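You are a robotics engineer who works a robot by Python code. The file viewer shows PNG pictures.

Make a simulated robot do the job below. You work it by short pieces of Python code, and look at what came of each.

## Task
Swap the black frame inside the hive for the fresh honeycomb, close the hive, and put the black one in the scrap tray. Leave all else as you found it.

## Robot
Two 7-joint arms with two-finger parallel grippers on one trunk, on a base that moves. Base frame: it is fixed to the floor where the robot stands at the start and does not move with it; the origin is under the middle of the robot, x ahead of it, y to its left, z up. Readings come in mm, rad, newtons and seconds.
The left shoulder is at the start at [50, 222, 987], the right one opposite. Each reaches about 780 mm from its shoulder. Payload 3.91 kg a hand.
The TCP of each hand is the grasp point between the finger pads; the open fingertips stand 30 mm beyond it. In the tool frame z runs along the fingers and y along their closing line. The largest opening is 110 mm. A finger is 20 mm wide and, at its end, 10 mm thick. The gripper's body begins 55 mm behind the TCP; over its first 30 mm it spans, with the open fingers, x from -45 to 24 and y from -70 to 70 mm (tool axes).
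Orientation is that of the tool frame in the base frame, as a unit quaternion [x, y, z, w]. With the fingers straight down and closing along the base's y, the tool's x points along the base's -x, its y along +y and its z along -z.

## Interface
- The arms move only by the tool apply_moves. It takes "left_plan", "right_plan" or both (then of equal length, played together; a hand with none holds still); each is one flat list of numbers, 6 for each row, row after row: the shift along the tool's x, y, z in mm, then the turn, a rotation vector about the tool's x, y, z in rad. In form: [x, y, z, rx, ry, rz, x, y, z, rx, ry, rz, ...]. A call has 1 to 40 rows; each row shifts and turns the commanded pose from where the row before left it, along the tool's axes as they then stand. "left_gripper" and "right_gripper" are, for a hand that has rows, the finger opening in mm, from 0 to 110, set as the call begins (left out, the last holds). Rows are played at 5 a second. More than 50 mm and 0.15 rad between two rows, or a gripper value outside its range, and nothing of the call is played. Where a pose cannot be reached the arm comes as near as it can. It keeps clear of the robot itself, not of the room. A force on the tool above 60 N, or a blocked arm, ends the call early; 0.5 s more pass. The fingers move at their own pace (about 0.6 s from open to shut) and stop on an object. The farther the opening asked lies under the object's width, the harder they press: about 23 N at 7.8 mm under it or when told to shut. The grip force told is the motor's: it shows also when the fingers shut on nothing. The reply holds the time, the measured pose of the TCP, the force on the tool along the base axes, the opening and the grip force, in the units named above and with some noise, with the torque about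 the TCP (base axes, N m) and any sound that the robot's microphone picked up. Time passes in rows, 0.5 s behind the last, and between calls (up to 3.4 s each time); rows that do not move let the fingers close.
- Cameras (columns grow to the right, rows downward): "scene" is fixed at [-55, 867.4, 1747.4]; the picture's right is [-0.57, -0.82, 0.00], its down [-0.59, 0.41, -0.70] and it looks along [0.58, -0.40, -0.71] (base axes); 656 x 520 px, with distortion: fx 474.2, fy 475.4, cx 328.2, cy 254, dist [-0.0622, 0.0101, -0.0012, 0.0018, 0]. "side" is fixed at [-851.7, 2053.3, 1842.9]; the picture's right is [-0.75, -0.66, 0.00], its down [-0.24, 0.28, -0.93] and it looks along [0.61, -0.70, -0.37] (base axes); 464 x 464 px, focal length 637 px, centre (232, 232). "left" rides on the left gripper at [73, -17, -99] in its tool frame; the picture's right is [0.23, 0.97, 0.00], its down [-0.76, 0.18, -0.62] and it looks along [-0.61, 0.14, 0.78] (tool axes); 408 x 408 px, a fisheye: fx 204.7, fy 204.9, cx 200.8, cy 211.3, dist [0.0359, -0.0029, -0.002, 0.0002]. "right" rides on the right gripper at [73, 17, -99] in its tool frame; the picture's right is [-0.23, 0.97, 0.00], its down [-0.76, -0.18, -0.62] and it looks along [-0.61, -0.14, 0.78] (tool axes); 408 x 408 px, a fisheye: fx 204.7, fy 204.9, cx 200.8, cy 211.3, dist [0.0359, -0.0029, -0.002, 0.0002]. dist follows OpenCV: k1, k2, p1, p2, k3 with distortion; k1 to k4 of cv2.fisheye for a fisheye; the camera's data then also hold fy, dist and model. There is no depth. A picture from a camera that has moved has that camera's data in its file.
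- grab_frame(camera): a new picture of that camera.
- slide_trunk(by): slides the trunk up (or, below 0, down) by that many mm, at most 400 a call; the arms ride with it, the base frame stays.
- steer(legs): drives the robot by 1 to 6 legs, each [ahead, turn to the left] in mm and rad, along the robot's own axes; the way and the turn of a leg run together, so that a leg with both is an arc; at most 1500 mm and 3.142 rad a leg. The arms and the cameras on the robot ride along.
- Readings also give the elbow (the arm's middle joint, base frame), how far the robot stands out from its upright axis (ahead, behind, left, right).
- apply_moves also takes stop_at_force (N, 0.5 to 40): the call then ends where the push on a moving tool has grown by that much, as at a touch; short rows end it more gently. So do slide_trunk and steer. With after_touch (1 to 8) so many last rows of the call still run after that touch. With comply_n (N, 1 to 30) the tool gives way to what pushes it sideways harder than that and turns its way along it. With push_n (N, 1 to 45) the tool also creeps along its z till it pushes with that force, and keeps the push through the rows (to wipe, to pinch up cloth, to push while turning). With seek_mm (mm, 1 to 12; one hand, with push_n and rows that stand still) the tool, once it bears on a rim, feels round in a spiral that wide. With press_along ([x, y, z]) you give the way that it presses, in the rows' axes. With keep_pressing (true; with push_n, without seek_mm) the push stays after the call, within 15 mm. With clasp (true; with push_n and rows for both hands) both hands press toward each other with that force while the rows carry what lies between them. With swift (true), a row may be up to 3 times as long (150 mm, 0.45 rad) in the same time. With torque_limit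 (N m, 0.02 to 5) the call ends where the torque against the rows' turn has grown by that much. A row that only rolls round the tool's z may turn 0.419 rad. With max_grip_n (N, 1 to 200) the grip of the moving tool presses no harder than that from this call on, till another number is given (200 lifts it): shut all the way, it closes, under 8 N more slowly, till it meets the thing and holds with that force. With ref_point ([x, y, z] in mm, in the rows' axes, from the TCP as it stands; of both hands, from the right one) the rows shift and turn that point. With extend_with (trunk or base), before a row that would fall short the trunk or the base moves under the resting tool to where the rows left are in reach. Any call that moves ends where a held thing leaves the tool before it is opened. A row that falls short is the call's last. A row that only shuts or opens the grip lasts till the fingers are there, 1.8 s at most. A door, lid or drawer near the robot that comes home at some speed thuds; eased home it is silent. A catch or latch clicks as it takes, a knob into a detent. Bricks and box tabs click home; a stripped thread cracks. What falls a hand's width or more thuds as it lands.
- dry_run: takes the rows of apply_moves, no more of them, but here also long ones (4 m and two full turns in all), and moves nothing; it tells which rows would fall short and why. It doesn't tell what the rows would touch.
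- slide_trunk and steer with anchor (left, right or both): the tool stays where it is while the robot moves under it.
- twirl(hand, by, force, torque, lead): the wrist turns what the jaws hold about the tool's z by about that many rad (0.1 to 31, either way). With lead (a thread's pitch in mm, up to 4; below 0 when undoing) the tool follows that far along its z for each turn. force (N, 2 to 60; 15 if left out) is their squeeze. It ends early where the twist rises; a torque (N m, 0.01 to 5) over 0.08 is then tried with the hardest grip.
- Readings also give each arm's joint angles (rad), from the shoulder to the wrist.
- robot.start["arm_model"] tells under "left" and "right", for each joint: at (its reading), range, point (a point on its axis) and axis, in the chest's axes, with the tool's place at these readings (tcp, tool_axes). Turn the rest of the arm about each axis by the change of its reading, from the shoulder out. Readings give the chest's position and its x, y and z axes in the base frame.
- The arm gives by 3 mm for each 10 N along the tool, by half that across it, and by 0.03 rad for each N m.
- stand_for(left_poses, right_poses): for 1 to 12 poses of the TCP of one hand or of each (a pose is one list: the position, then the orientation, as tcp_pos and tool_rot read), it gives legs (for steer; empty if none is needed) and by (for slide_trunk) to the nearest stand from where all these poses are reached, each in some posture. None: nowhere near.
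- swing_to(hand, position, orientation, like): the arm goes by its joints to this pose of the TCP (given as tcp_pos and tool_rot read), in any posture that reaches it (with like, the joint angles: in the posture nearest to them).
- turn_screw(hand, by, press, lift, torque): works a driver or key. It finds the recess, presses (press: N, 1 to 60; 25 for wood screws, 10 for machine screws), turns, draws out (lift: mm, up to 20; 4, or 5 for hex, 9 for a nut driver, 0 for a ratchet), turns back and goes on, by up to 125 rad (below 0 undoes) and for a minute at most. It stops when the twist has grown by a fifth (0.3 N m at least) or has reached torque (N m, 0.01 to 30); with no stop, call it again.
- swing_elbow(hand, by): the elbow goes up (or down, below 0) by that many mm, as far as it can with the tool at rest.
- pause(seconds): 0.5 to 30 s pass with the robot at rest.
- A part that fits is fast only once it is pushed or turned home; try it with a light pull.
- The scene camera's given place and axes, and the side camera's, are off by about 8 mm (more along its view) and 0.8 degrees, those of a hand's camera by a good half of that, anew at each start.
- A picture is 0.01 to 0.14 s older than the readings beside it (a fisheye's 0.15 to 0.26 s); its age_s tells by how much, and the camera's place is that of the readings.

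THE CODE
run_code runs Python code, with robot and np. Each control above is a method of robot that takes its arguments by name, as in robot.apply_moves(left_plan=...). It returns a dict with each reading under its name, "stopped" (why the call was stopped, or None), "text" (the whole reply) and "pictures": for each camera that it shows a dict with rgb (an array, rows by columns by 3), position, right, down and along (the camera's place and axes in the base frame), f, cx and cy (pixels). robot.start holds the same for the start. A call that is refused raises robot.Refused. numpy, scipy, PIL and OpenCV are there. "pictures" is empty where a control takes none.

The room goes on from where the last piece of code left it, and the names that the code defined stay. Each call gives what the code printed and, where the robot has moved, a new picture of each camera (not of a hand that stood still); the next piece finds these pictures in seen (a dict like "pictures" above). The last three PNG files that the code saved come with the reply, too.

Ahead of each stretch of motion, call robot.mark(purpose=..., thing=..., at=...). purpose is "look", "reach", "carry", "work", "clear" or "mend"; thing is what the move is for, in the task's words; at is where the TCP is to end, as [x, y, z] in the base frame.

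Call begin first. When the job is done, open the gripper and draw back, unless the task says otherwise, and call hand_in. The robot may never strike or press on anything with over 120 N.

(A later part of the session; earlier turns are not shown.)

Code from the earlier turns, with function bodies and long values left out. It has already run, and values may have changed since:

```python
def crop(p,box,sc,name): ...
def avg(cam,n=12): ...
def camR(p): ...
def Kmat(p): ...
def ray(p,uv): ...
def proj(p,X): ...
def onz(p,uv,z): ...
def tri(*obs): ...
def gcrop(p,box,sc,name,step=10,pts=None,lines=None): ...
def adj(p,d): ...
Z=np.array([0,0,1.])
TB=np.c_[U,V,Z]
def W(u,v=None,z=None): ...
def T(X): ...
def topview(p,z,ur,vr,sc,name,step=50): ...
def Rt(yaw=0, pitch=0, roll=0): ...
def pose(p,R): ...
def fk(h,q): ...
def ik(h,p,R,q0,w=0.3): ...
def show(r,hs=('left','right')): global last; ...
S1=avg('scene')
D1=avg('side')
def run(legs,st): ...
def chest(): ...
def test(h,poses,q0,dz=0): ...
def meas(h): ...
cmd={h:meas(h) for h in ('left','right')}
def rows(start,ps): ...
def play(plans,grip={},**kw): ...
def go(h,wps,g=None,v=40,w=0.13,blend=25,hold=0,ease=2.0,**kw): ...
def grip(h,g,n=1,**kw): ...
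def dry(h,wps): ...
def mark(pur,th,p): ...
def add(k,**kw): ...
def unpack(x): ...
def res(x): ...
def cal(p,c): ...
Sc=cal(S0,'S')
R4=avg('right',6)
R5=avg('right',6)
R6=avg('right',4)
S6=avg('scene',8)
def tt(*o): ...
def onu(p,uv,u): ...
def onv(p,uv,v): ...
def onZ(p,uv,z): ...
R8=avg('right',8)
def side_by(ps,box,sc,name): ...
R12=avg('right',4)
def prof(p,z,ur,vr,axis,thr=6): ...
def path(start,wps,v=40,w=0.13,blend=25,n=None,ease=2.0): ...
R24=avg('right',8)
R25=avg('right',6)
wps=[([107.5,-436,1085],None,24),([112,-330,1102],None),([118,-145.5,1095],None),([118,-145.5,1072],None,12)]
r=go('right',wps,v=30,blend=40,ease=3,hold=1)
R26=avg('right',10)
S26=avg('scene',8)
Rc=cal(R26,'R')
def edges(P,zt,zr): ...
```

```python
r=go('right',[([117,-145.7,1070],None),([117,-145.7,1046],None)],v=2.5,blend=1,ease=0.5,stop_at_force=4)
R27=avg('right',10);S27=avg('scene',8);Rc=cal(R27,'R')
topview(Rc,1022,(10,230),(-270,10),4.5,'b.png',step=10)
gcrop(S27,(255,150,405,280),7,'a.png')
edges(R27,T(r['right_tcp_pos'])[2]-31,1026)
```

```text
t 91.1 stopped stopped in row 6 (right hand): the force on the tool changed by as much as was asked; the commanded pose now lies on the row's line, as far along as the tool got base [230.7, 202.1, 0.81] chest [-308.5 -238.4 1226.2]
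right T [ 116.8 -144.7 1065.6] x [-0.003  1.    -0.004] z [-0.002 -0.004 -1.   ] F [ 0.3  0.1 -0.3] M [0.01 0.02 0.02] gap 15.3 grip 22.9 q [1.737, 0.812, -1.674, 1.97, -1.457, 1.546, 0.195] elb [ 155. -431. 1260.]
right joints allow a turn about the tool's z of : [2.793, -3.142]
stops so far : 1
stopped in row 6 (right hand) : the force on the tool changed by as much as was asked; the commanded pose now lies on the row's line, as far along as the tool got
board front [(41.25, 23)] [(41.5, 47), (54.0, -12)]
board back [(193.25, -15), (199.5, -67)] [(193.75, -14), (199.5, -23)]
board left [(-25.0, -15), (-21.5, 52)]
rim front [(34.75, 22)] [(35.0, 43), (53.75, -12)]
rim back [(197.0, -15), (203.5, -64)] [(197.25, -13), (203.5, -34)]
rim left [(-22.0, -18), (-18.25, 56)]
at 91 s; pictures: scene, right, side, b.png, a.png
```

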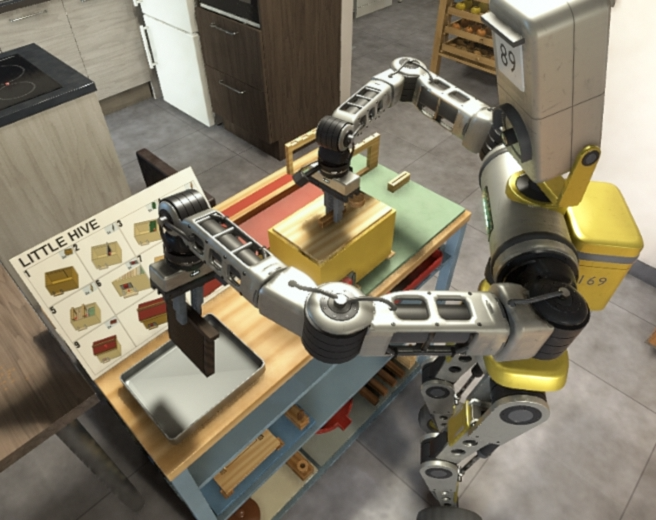

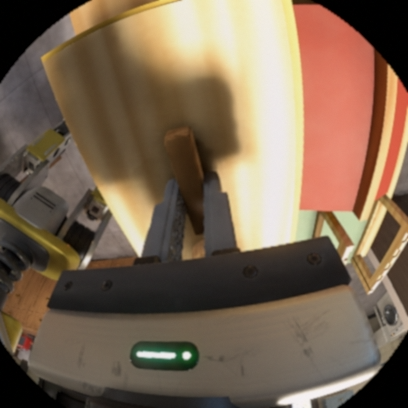

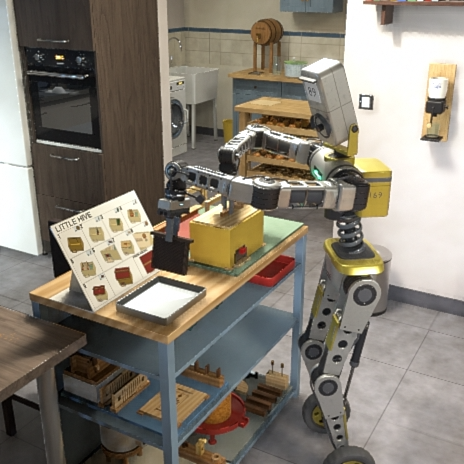

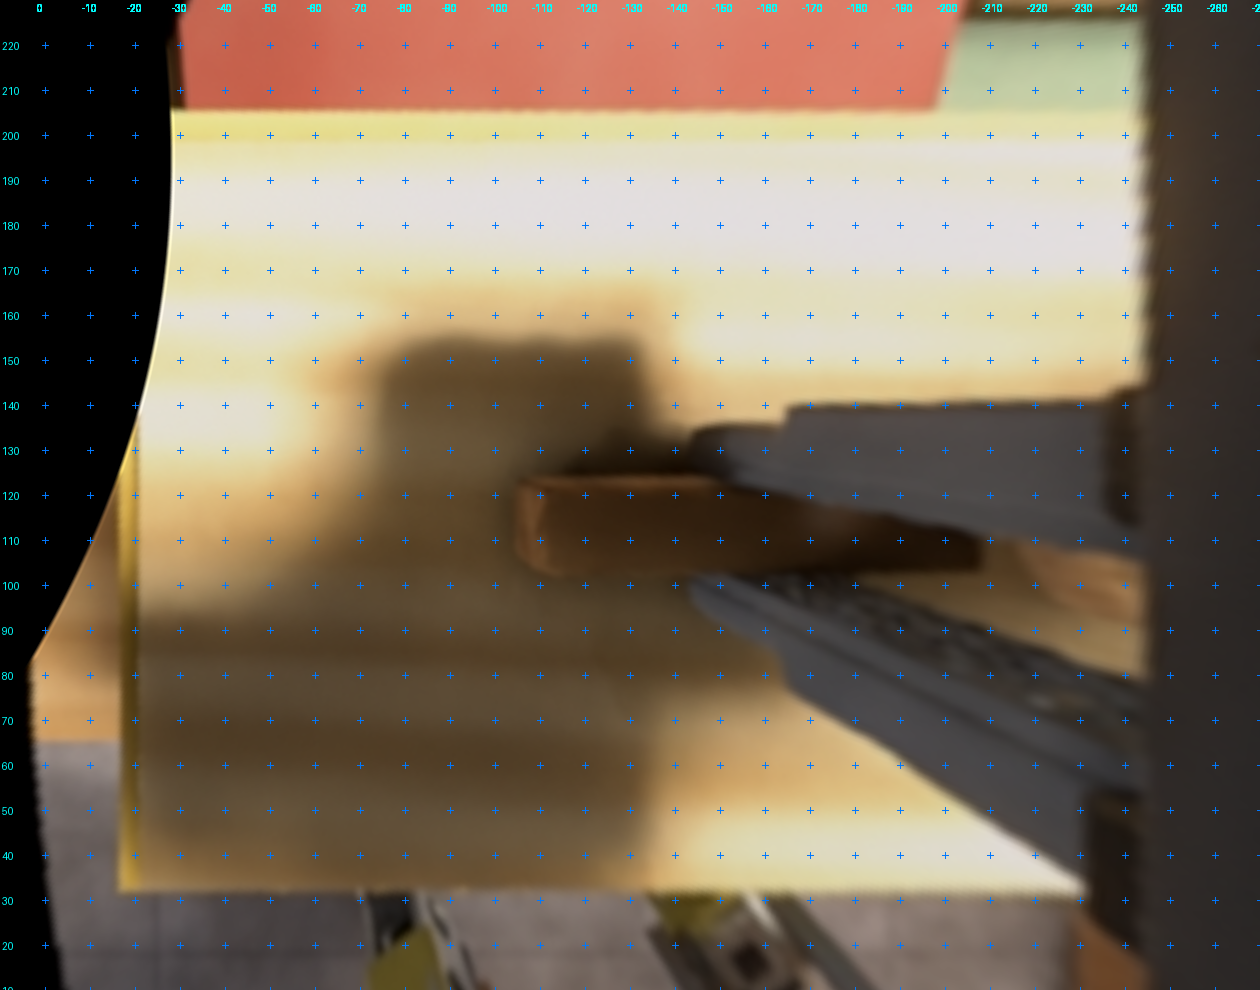

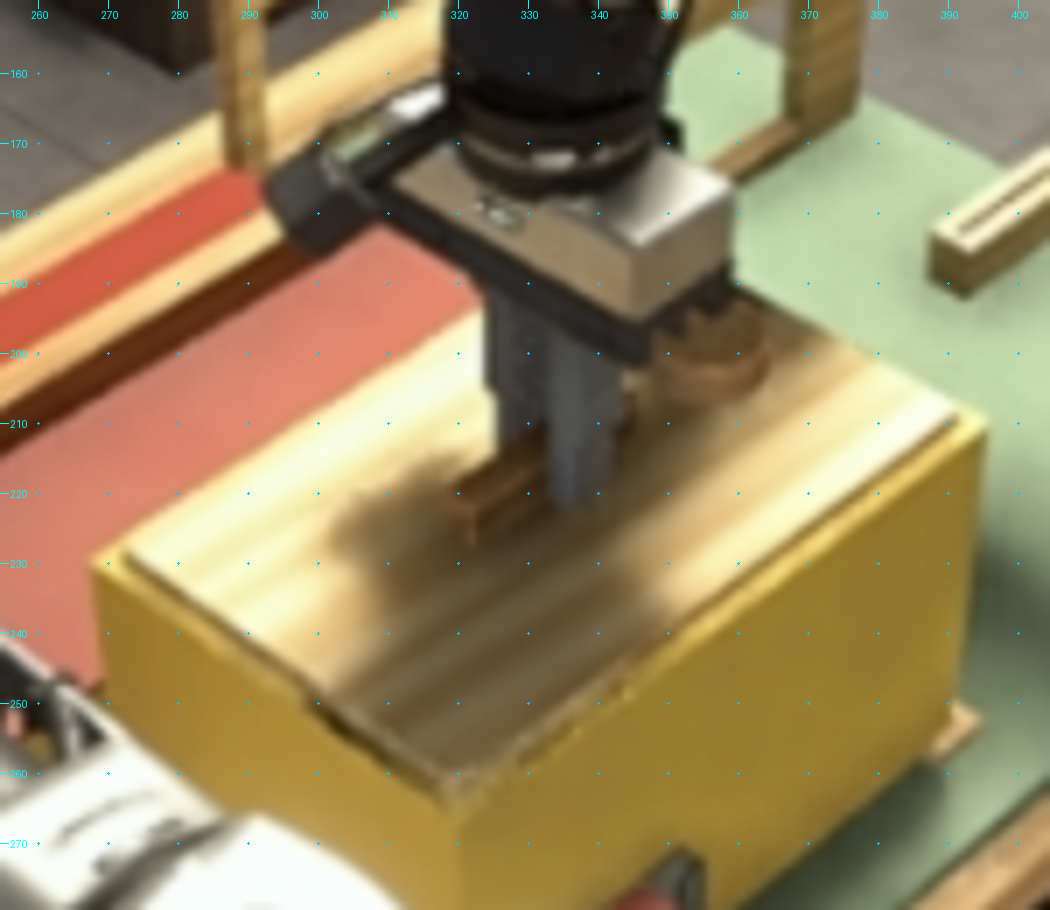

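```python
def nudge(h,steps,yaw=0,**kw):
    # rows given as shifts in the table frame, from the commanded pose
    R=meas(h)[1];pl=[]
    for i,d in enumerate(steps):
        pl+=list(R.T@(TB@np.array(d,float)))+list(R.T@Z*(yaw if i==0 else 0))
    r=robot.apply_moves(**{h+'_plan':[float(x) for x in pl]},**kw);show(r,[h]);cmd[h]=meas(h);return r
r=nudge('right',[(0.4,-0.4,0.8),(0.5,-0.5,0),(0,0,0)]+[(0,0,-2)]*10,yaw=-0.002,stop_at_force=3.5)
R28=avg('right',10);S28=avg('scene',8);Rc=cal(R28,'R')
topview(Rc,1022,(10,230),(-270,10),4.5,'b.png',step=10)
gcrop(S28,(255,150,405,280),7,'a.png')
edges(R28,T(r['right_tcp_pos'])[2]-31,1026)
```

```text
t 93.9 stopped stopped in row 11 (right hand): the force on the tool changed by as much as was asked; the commanded pose now lies on the row's line, as far along as the tool got base [230.7, 202.1, 0.81] chest [-308.4 -238.4 1226.2]
right T [ 119.6 -145.8 1052.8] x [-0.003  1.    -0.006] z [-0.001 -0.006 -1.   ] F [-0.3 -0.1 -1.4] M [ 0.04 -0.04 -0.01] gap 15.3 grip 23.0 q [1.712, 0.819, -1.684, 1.976, -1.484, 1.529, 0.194] elb [ 156. -430. 1253.]
right joints allow a turn about the tool's z of : [2.793, -3.142]
stops so far : 1
stopped in row 11 (right hand) : the force on the tool changed by as much as was asked; the commanded pose now lies on the row's line, as far along as the tool got
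board front [(29.25, 58), (36.5, -75), (39.5, 29)] [(29.0, 48), (36.5, -58), (40.0, 58), (54.0, -9)]
board back [(190.5, -8), (194.0, -130), (197.25, 123), (204.75, -71)] [(194.25, -97), (197.0, 89), (204.5, -43)]
board left [(-28.0, -20), (-24.5, 51), (-17.5, 26)]
rim front [(32.75, 60), (40.0, -77), (42.75, 30)] [(32.5, 51), (40.0, -58), (43.0, 59)]
rim back [(188.75, -9), (192.25, -132), (195.5, 127), (202.5, -73)] [(192.25, -100), (195.25, 89), (202.25, -37)]
rim left [(-29.25, -21), (-26.0, 53), (-19.25, 24)]
at 94 s; pictures: scene, right, side, b.png, a.png
```

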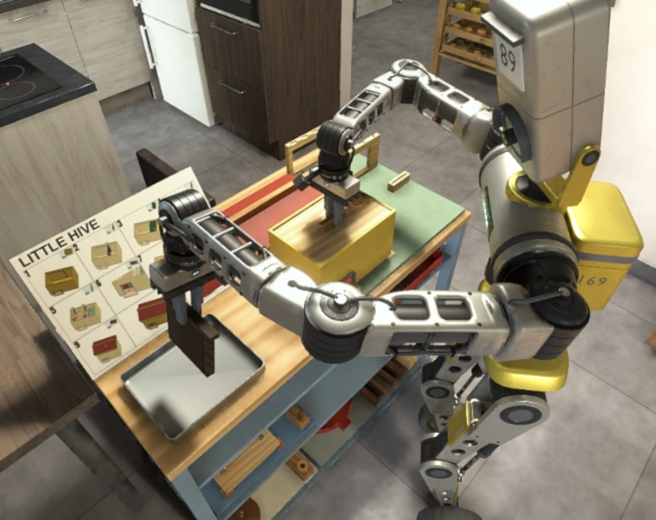

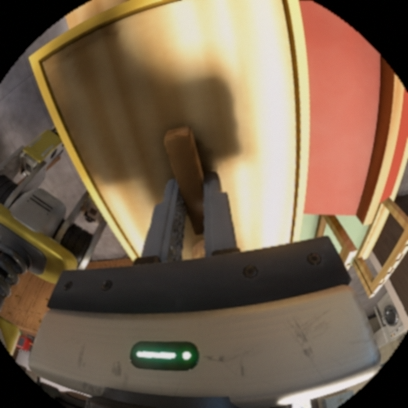

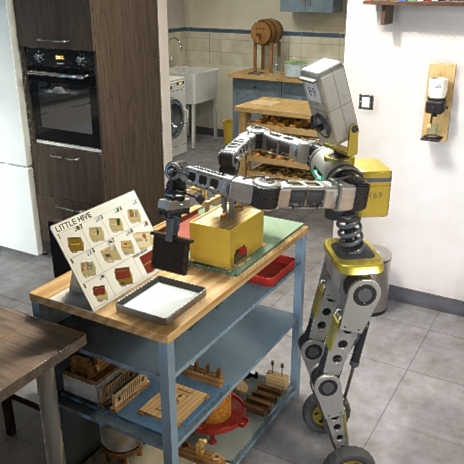

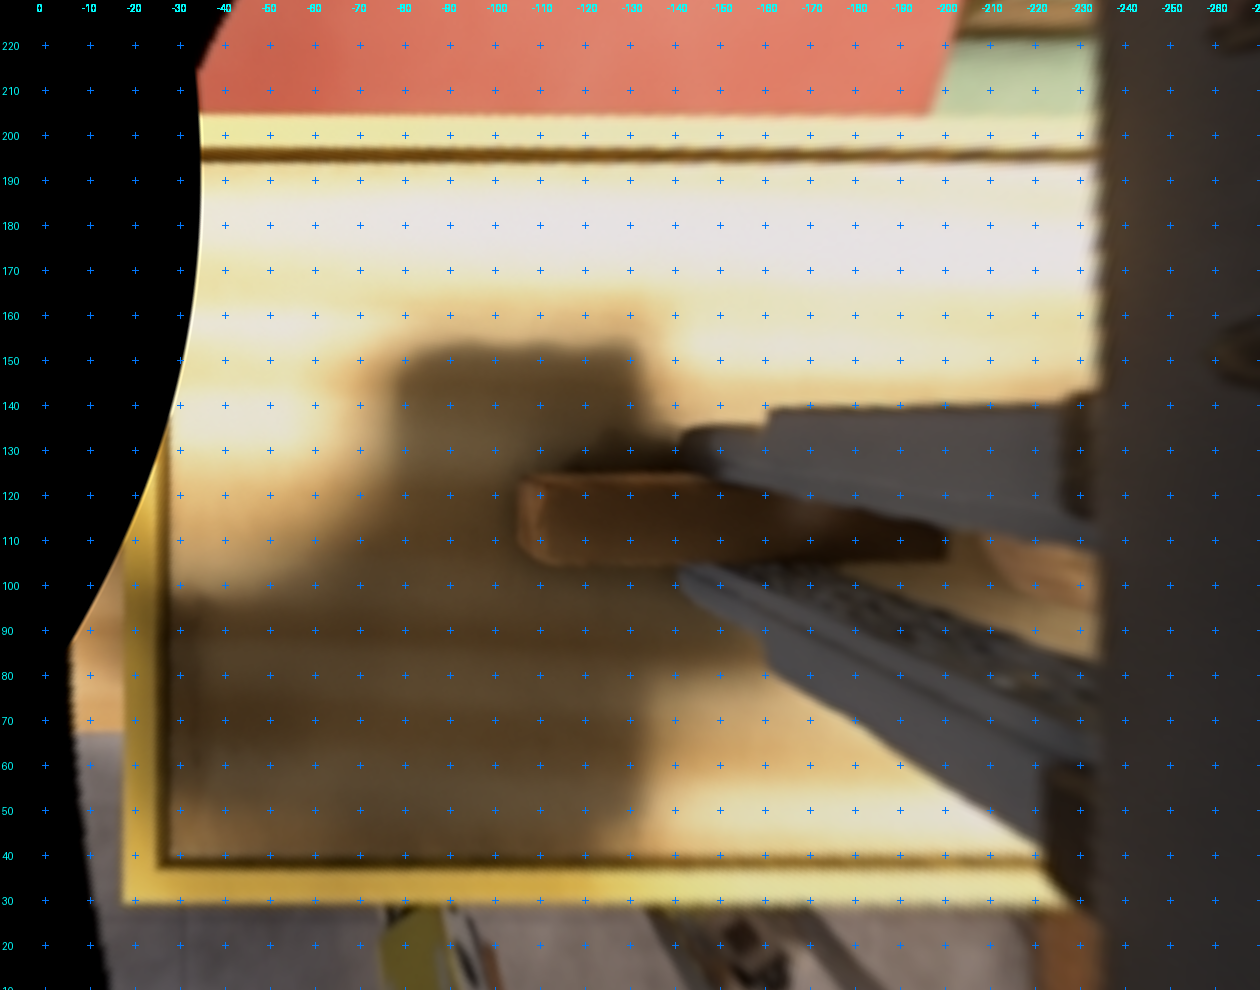

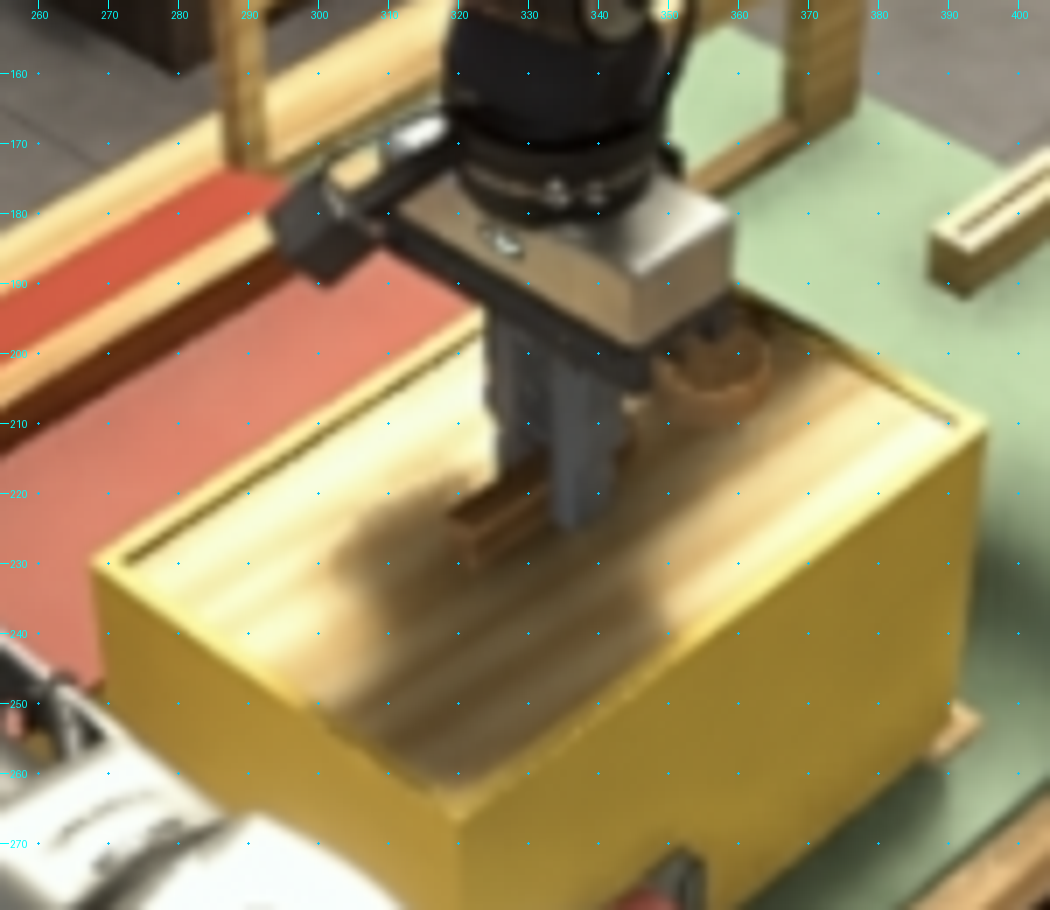

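```python
mark('clear','inner cover of the hive',[119,-146,1095])
r=grip('right',40,1)
mark('reach','hive roof',[349.5,-148,982])
wps=[([119.5,-146,1100],None,20),([290,-148,1100],None),([349.5,-148,1045],None),([349.5,-148,1010],None),([349.5,-148,982.5],None,13)]
r=go('right',wps,v=30,blend=40,ease=2.5)
R29=avg('right',6);S29=avg('scene',8);D29=avg('side',8)
side_by([R6,R29],(30,0,330,270),2.3,'a.png')
side_by([S6,S29],(255,170,405,280),4.6,'b.png')
```

```text
t 94.4 stopped None base [230.7, 202.1, 0.81] chest [-308.4 -238.4 1226.3]
right T [ 119.8 -145.7 1052.9] x [-0.003  1.    -0.006] z [-0.001 -0.006 -1.   ] F [0.3 1.  0.2] M [ 0.01 -0.   -0.02] gap 40.6 grip 0.0 q [1.712, 0.819, -1.684, 1.974, -1.484, 1.529, 0.194] elb [ 156. -430. 1253.]
left_mean force : [0.23, -0.16, -0.95]
right_mean force : [-0.04, 0.02, -0.73]
right joints allow a turn about the tool's z of : [2.793, -3.142]
stops so far : 1
t 98.1 stopped None base [230.7, 202.1, 0.81] chest [-308.4 -238.4 1226.3]
right T [ 348.  -147.9  981.2] x [-0.003  1.    -0.006] z [-0.001 -0.006 -1.   ] F [ 0.1 -0.2  0.2] M [-0.02 -0.01 -0.02] gap 40.6 grip 0.1 q [1.506, 0.581, -1.66, 0.871, -1.534, 1.445, -0.665] elb [ 157. -360. 1209.]
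right joints allow a turn about the tool's z of : [3.665, -2.269]
stops so far : 1
at 98 s; pictures: scene, right, side, a.png, b.png
```

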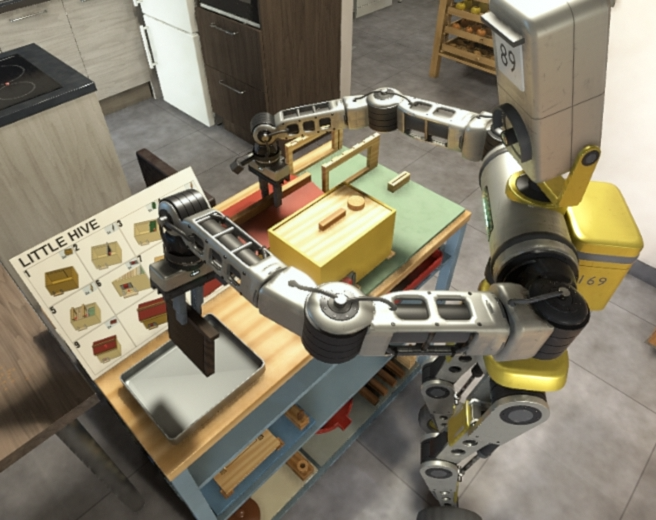

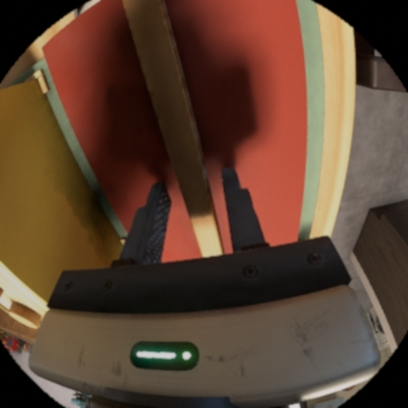

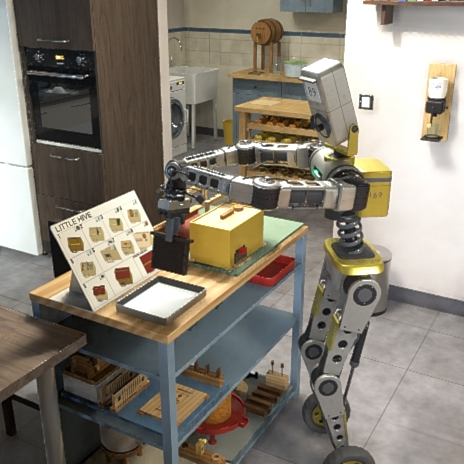

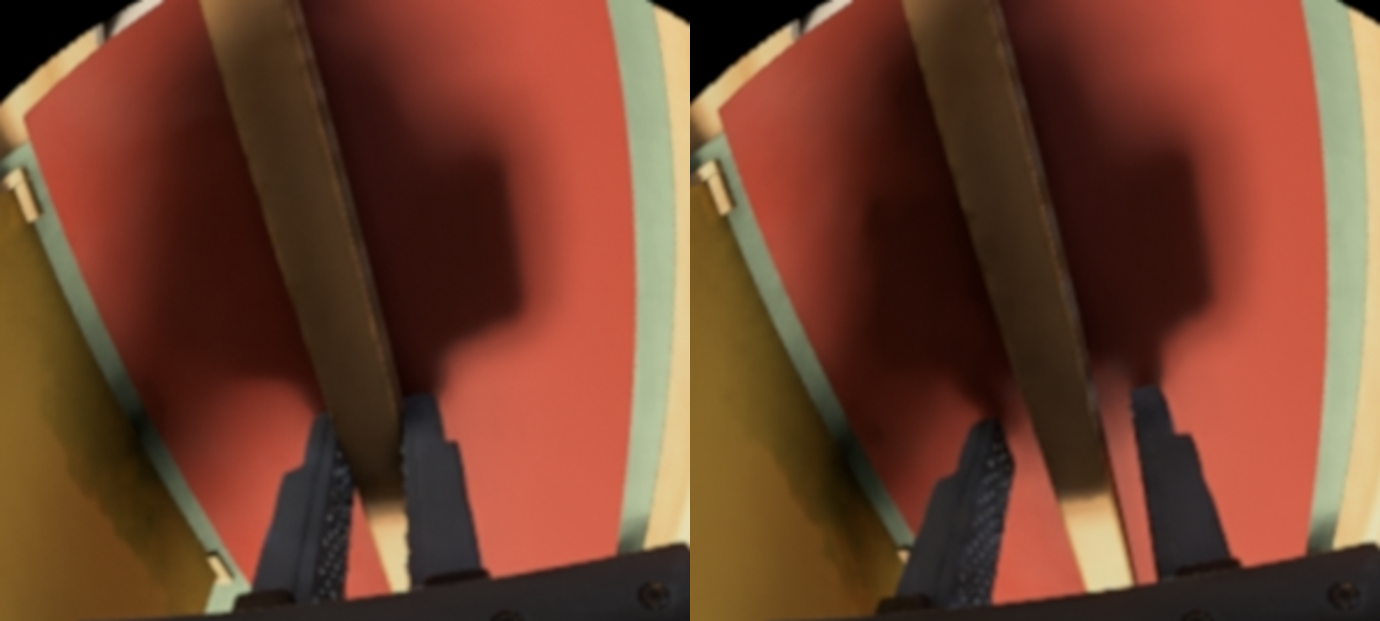

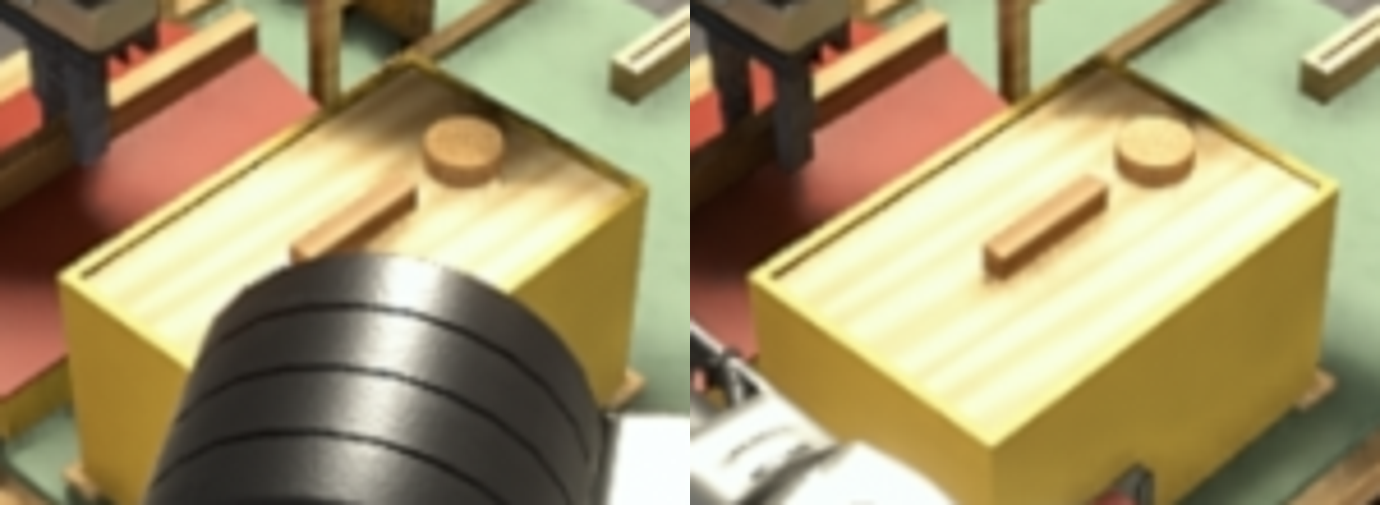

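```python
r=grip('right',0,2)
mark('carry','hive roof',[118,-147.5,1114])
wps=[([349.5,-148,1165],None,22),([290,-148,1184],None),([118.3,-147.3,1180],None),([118.3,-147.3,1143],None,12)]
r=go('right',wps,v=28,blend=40,ease=3,hold=1)
R30=avg('right',10);S30=avg('scene',10);D30=avg('side',10)
def redges(P,tz):
    Pc=cal(P,'R');ze=tz-1114.2+1050;zr=tz-1114.2+1102.4
    print('eave front',prof(Pc,ze,(5,35),(-50,-30),'u',8),prof(Pc,ze,(5,35),(-200,-180),'u',8))
    print('eave back',prof(Pc,ze,(205,235),(-70,-50),'u',12),prof(Pc,ze,(205,235),(-220,-200),'u',12))
    print('ridge',prof(Pc,zr,(100,135),(-70,-50),'u',8),prof(Pc,zr,(100,135),(-120,-100),'u',8))
    print('left end',prof(Pc,ze+4,(24,38),(-15,15),'v',8))
    print('rack front rail',prof(Pc,995,(305,340),(-338,-328),'u',15),'end',prof(Pc,995,(320,328),(-340,-305),'v',8))
    print('mat back',prof(Pc,872,(470,520),(-160,-100),'u',5),'mat left',prof(Pc,872,(380,430),(-20,25),'v',8))
redges(R4,1114.2);print();redges(R5,1201.1);print();redges(R30,T(r['right_tcp_pos'])[2]+0.5)
side_by([S1,S30],(245,140,420,290),4,'a.png')
side_by([D1,D30],(175,165,280,275),6.5,'b.png')
```

```text
t 99.1 stopped None base [230.7, 202.1, 0.81] chest [-308.4 -238.4 1226.3]
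right T [ 348.2 -147.8  981.3] x [-0.003  1.    -0.006] z [-0.001 -0.006 -1.   ] F [0.5 0.  0.6] M [ 0.   -0.03 -0.05] gap 17.6 grip 23.3 q [1.506, 0.581, -1.66, 0.873, -1.534, 1.445, -0.663] elb [ 157. -360. 1209.]
left_mean force : [-0.04, -0.12, -0.93]
right_mean force : [0.15, -0.05, 0.41]
right joints allow a turn about the tool's z of : [3.665, -2.269]
stops so far : 1
t 104.0 stopped None base [230.7, 202.1, 0.81] chest [-308.1 -238.3 1226. ]
right T [ 117.5 -148.1 1142.1] x [0.    1.    0.003] z [ 0.     0.003 -1.   ] F [ 0.   0.1 -5.1] M [ 0.06  0.01 -0.01] gap 17.6 grip 23.1 q [1.868, 0.803, -1.571, 1.918, -1.302, 1.698, 0.182] elb [ 148. -432. 1289.]
right joints allow a turn about the tool's z of : [3.142, -3.142]
stops so far : 1
eave front [(17.5, 17)] [(18.25, -18)]
eave back [(220.25, 45)] [(220.5, -20), (225.75, -41), (228.75, 24)]
ridge [(110.0, 59), (120.25, 10), (122.0, 10), (127.75, -57), (129.75, 10)] [(109.75, 17), (130.5, -34)]
left end [(-2.0, 15), (8.75, -53)]
rack front rail [(311.5, 41), (326.0, -32)] end [(-332.75, 11), (-331.0, 13), (-315.5, -36)]
mat back [(495.75, 6)] mat left [(-14.5, -10), (-7.5, -10), (3.0, -14)]

eave front [(17.0, 17)] [(17.5, -16)]
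eave back [(218.0, 45)] [(218.0, -49), (225.0, 21), (231.0, 66)]
ridge [(109.25, 64), (119.25, 10), (120.75, 10), (126.75, -61), (129.5, -11)] [(108.75, 19), (126.0, 11), (129.5, -45), (133.75, 8)]
left end [(-2.5, 22), (8.25, -56)]
rack front rail [(309.5, 45), (325.5, -42), (327.25, -41)] end [(-333.75, 10), (-318.25, -29), (-311.75, 19), (-309.25, 13)]
mat back [(492.5, 6), (494.75, 7)] mat left [(2.75, -29), (7.5, 32), (24.0, 9)]

eave front [(15.25, 18)] [(10.0, 9), (16.75, -17)]
eave back [(216.75, 44)] [(216.25, -34), (219.0, 21), (225.0, 30), (231.5, -16)]
ridge [(107.75, 63), (119.5, 11), (125.25, -61), (127.25, 11)] [(107.75, 11), (124.75, 11), (128.0, -37)]
left end [(-2.5, 17), (6.5, -54)]
rack front rail [(308.75, 44)] end [(-316.5, -11), (-315.0, -11)]
mat back [(492.5, 7)] mat left [(2.5, -30), (6.75, 13), (19.5, -11), (21.75, -11)]
at 104 s; pictures: scene, right, side, a.png, b.png
```

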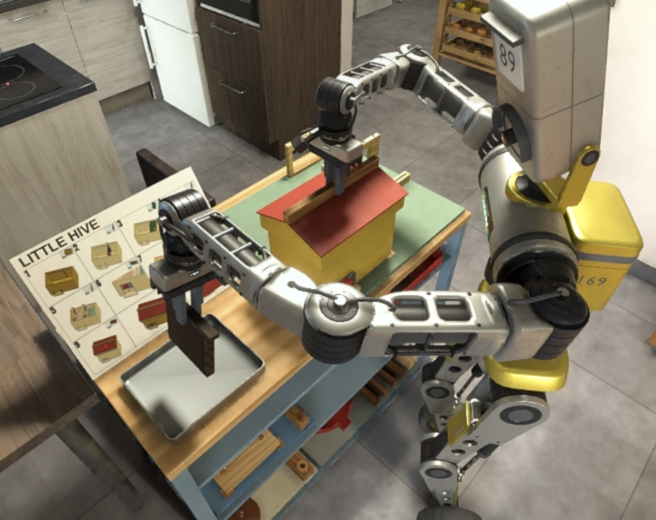

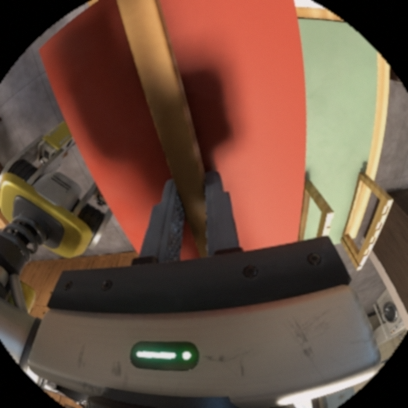

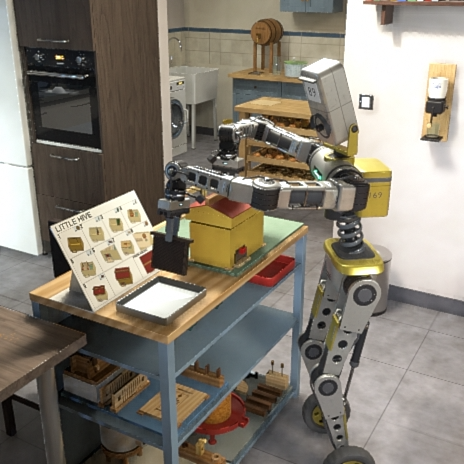

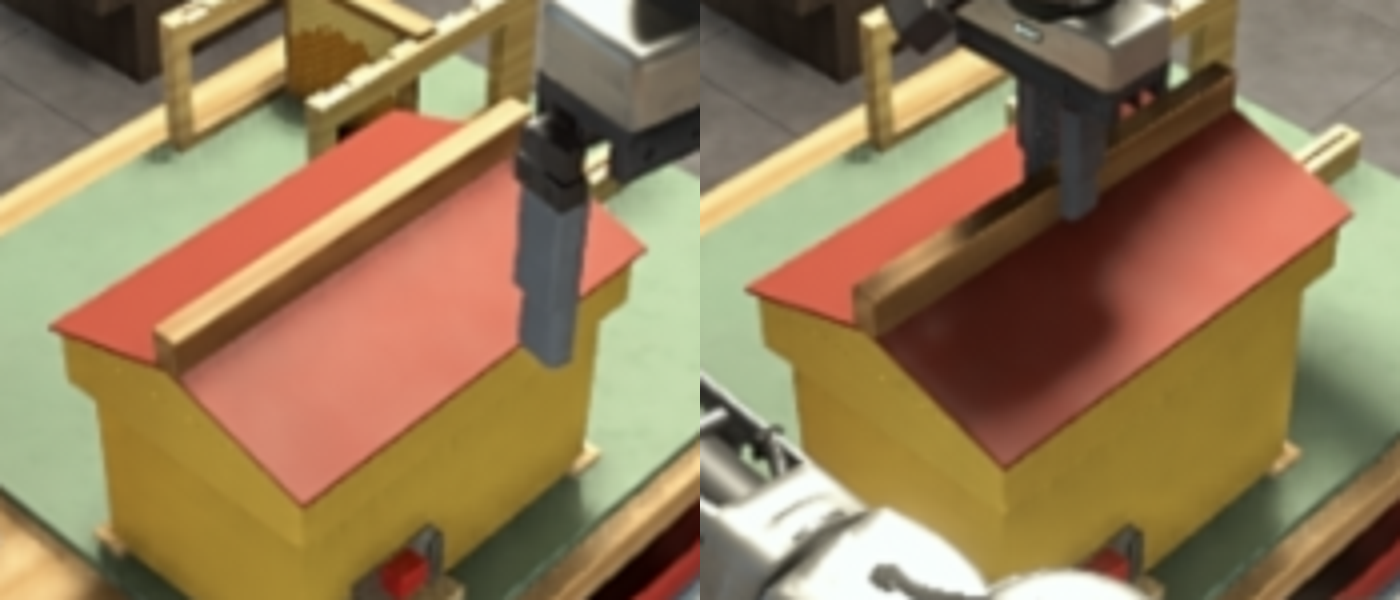

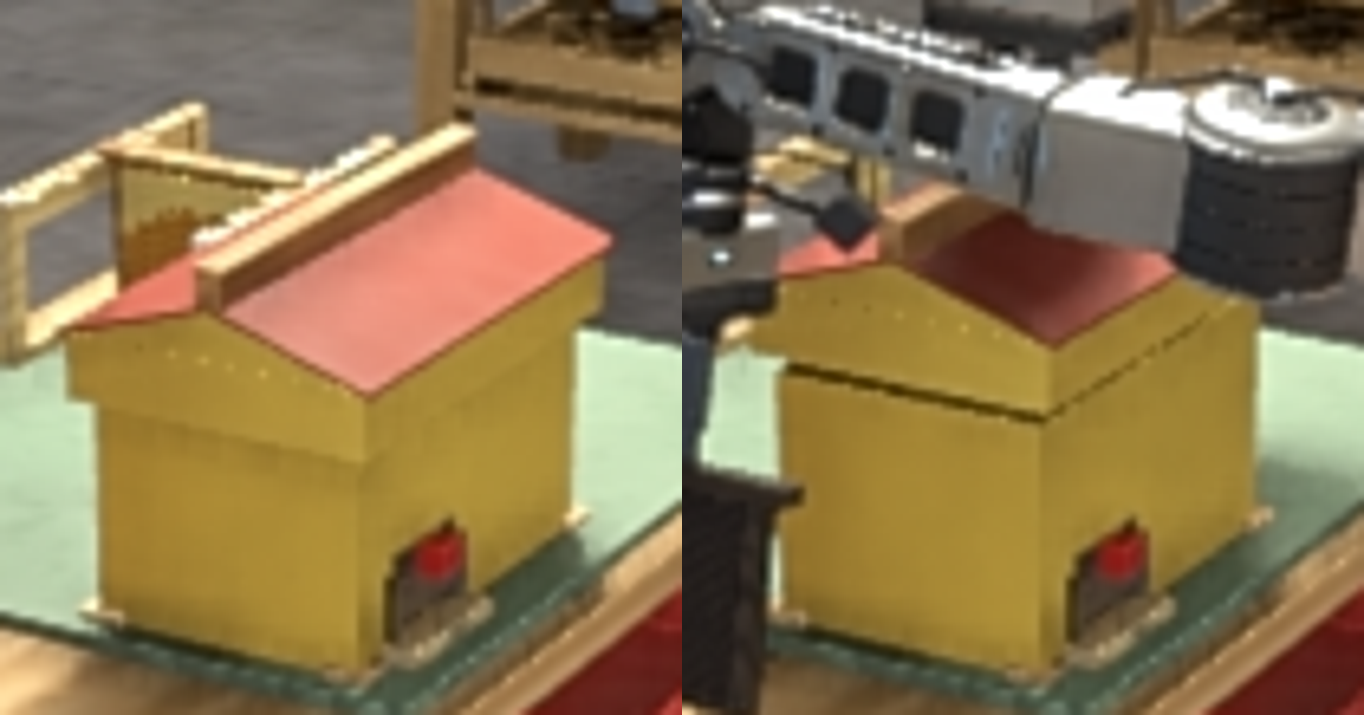

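```python
r=go('right',[([118.5,-147,1139],None),([118.5,-147,1108],None)],v=3,blend=1,ease=0.5,stop_at_force=5)
R31=avg('right',6);S31=avg('scene',8);D31=avg('side',8)
side_by([S1,S31],(245,140,420,290),4,'a.png')
side_by([D1,D31],(175,165,280,275),6.5,'b.png')
```

```text
t 107.0 stopped stopped in row 12 (right hand): the force on the tool changed by as much as was asked; the commanded pose now lies on the row's line, as far along as the tool got base [230.7, 202.1, 0.81] chest [-308.1 -238.4 1225.9]
right T [ 118.1 -148.  1116.5] x [0.    1.    0.001] z [ 0.002  0.001 -1.   ] F [ 0.3 -0.2 -4.4] M [-0.   -0.01 -0.02] gap 17.6 grip 23.1 q [1.834, 0.815, -1.62, 1.946, -1.349, 1.637, 0.183] elb [ 149. -432. 1285.]
right joints allow a turn about the tool's z of : [2.793, -3.142]
stops so far : 1
stopped in row 12 (right hand) : the force on the tool changed by as much as was asked; the commanded pose now lies on the row's line, as far along as the tool got
at 107 s; pictures: scene, right, side, a.png, b.png
```

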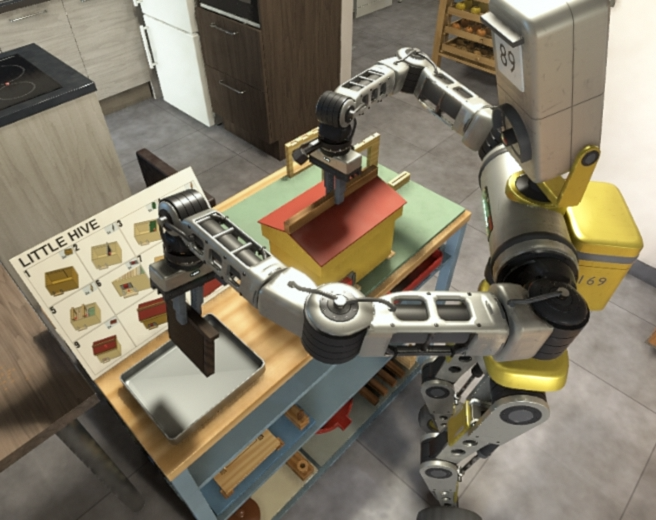

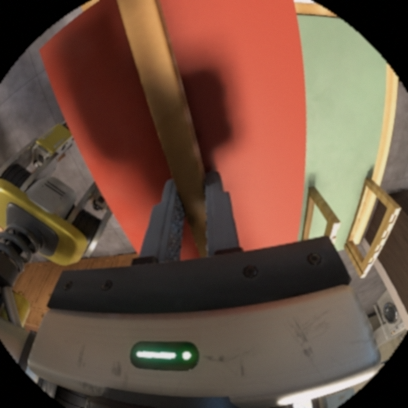

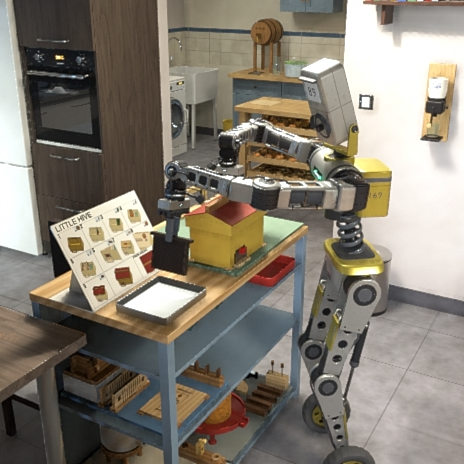

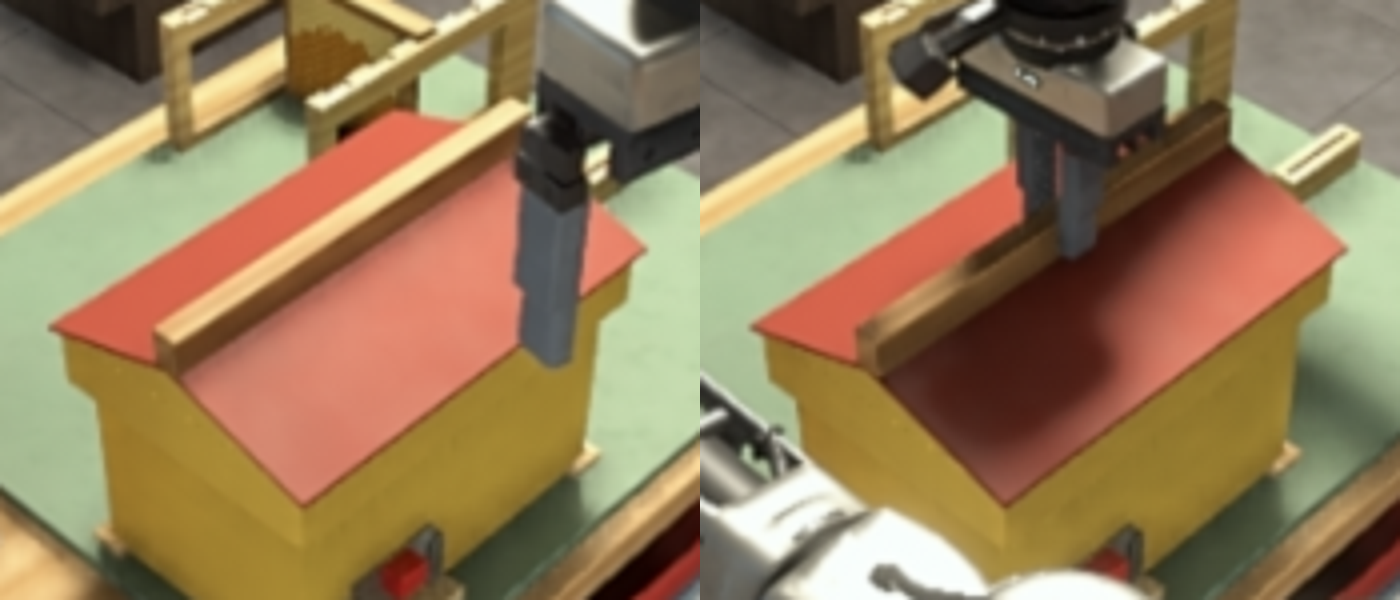

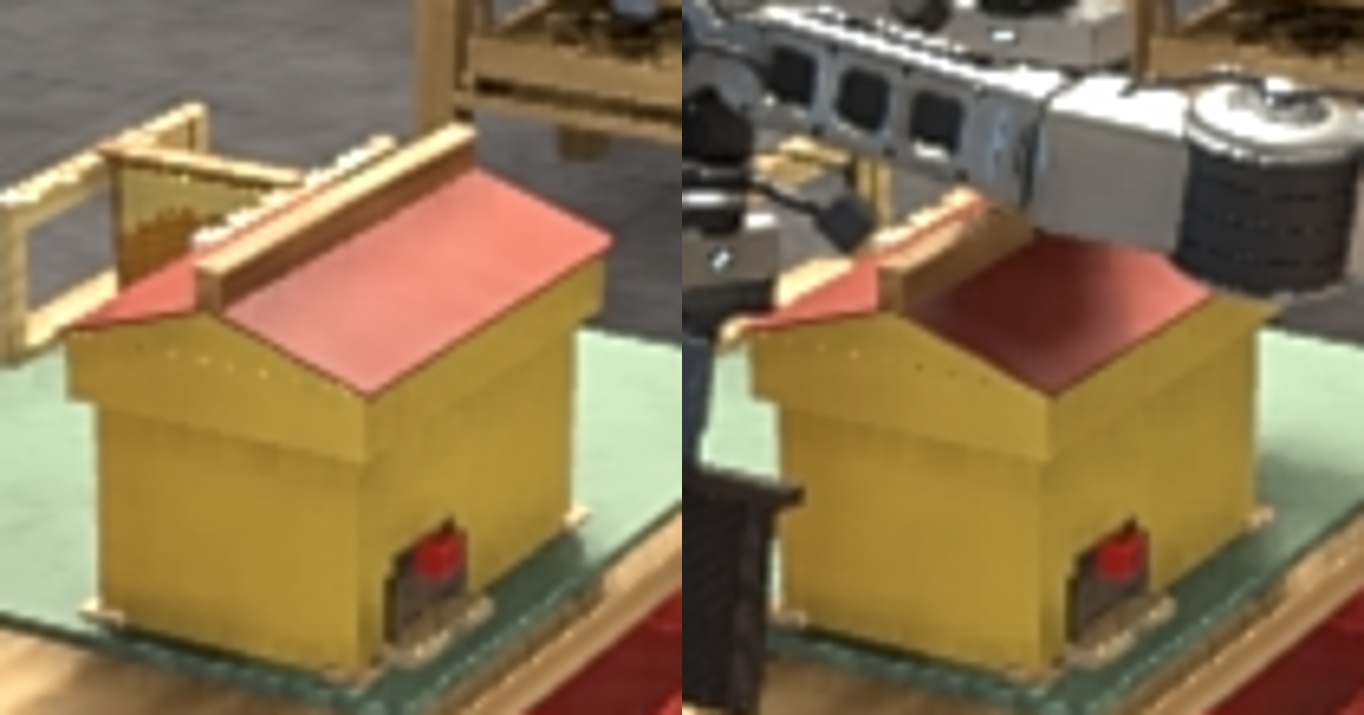

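```python
r=nudge('right',[(0,0,-1.5),(0,0,0),(0,0,0)])
mark('clear','hive roof',[95,-300,1215])
r=grip('right',46,1)
r=go('right',[([118,-148,1175],None,20),([110,-290,1205],Rt(-75))],v=30,blend=40,ease=2.5)
S32=avg('scene',8);L32=avg('left',8)
side_by([S1,S32],(245,140,420,290),4,'a.png')
topview(cal(L32,'L'),889,(-30,270),(130,460),3.5,'b.png',step=20)
topview(Sc,889,(-30,270),(130,460),3.5,'c.png',step=20)
```

```text
t 107.6 stopped None base [230.8, 202.1, 0.81] chest [-308.2 -238.4 1226. ]
right T [ 117.8 -146.7 1114.8] x [0.    1.    0.001] z [ 0.002  0.001 -1.   ] F [ 2.5 -0.5 -0.2] M [-0.02 -0.02  0.05] gap 17.6 grip 22.7 q [1.834, 0.813, -1.62, 1.948, -1.351, 1.637, 0.187] elb [ 149. -432. 1285.]
left_mean force : [0.62, -0.35, -0.76]
right_mean force : [1.08, 0.33, -0.72]
right joints allow a turn about the tool's z of : [2.793, -3.142]
stops so far : 1
t 108.6 stopped None base [230.7, 202.1, 0.81] chest [-308.3 -238.4 1226. ]
right T [ 118.1 -146.6 1115. ] x [0.    1.    0.001] z [ 0.002  0.001 -1.   ] F [ 0.3 -0.3 -0.4] M [0.01 0.01 0.  ] gap 46.0 grip 0.1 q [1.834, 0.813, -1.618, 1.946, -1.351, 1.639, 0.183] elb [ 149. -432. 1285.]
left_mean force : [0.14, 0.03, -1.05]
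right_mean force : [-0.25, 0.32, -1.79]
right joints allow a turn about the tool's z of : [2.793, -3.142]
stops so far : 1
t 111.3 stopped None base [230.7, 202.1, 0.81] chest [-308.4 -238.4 1226. ]
right T [ 109.4 -291.7 1205.6] x [-0.258  0.966 -0.   ] z [-0.004 -0.002 -1.   ] F [-1.1 -1.1  0. ] M [-0.02 -0.01  0.02] gap 46.0 grip 0.1 q [1.998, 1.234, -1.403, 2.136, -1.115, 1.962, -0.209] elb [ 105. -552. 1277.]
right joints allow a turn about the tool's z of : [3.316, -2.793]
stops so far : 1
at 111 s; pictures: scene, right, side, a.png, b.png, c.png
```

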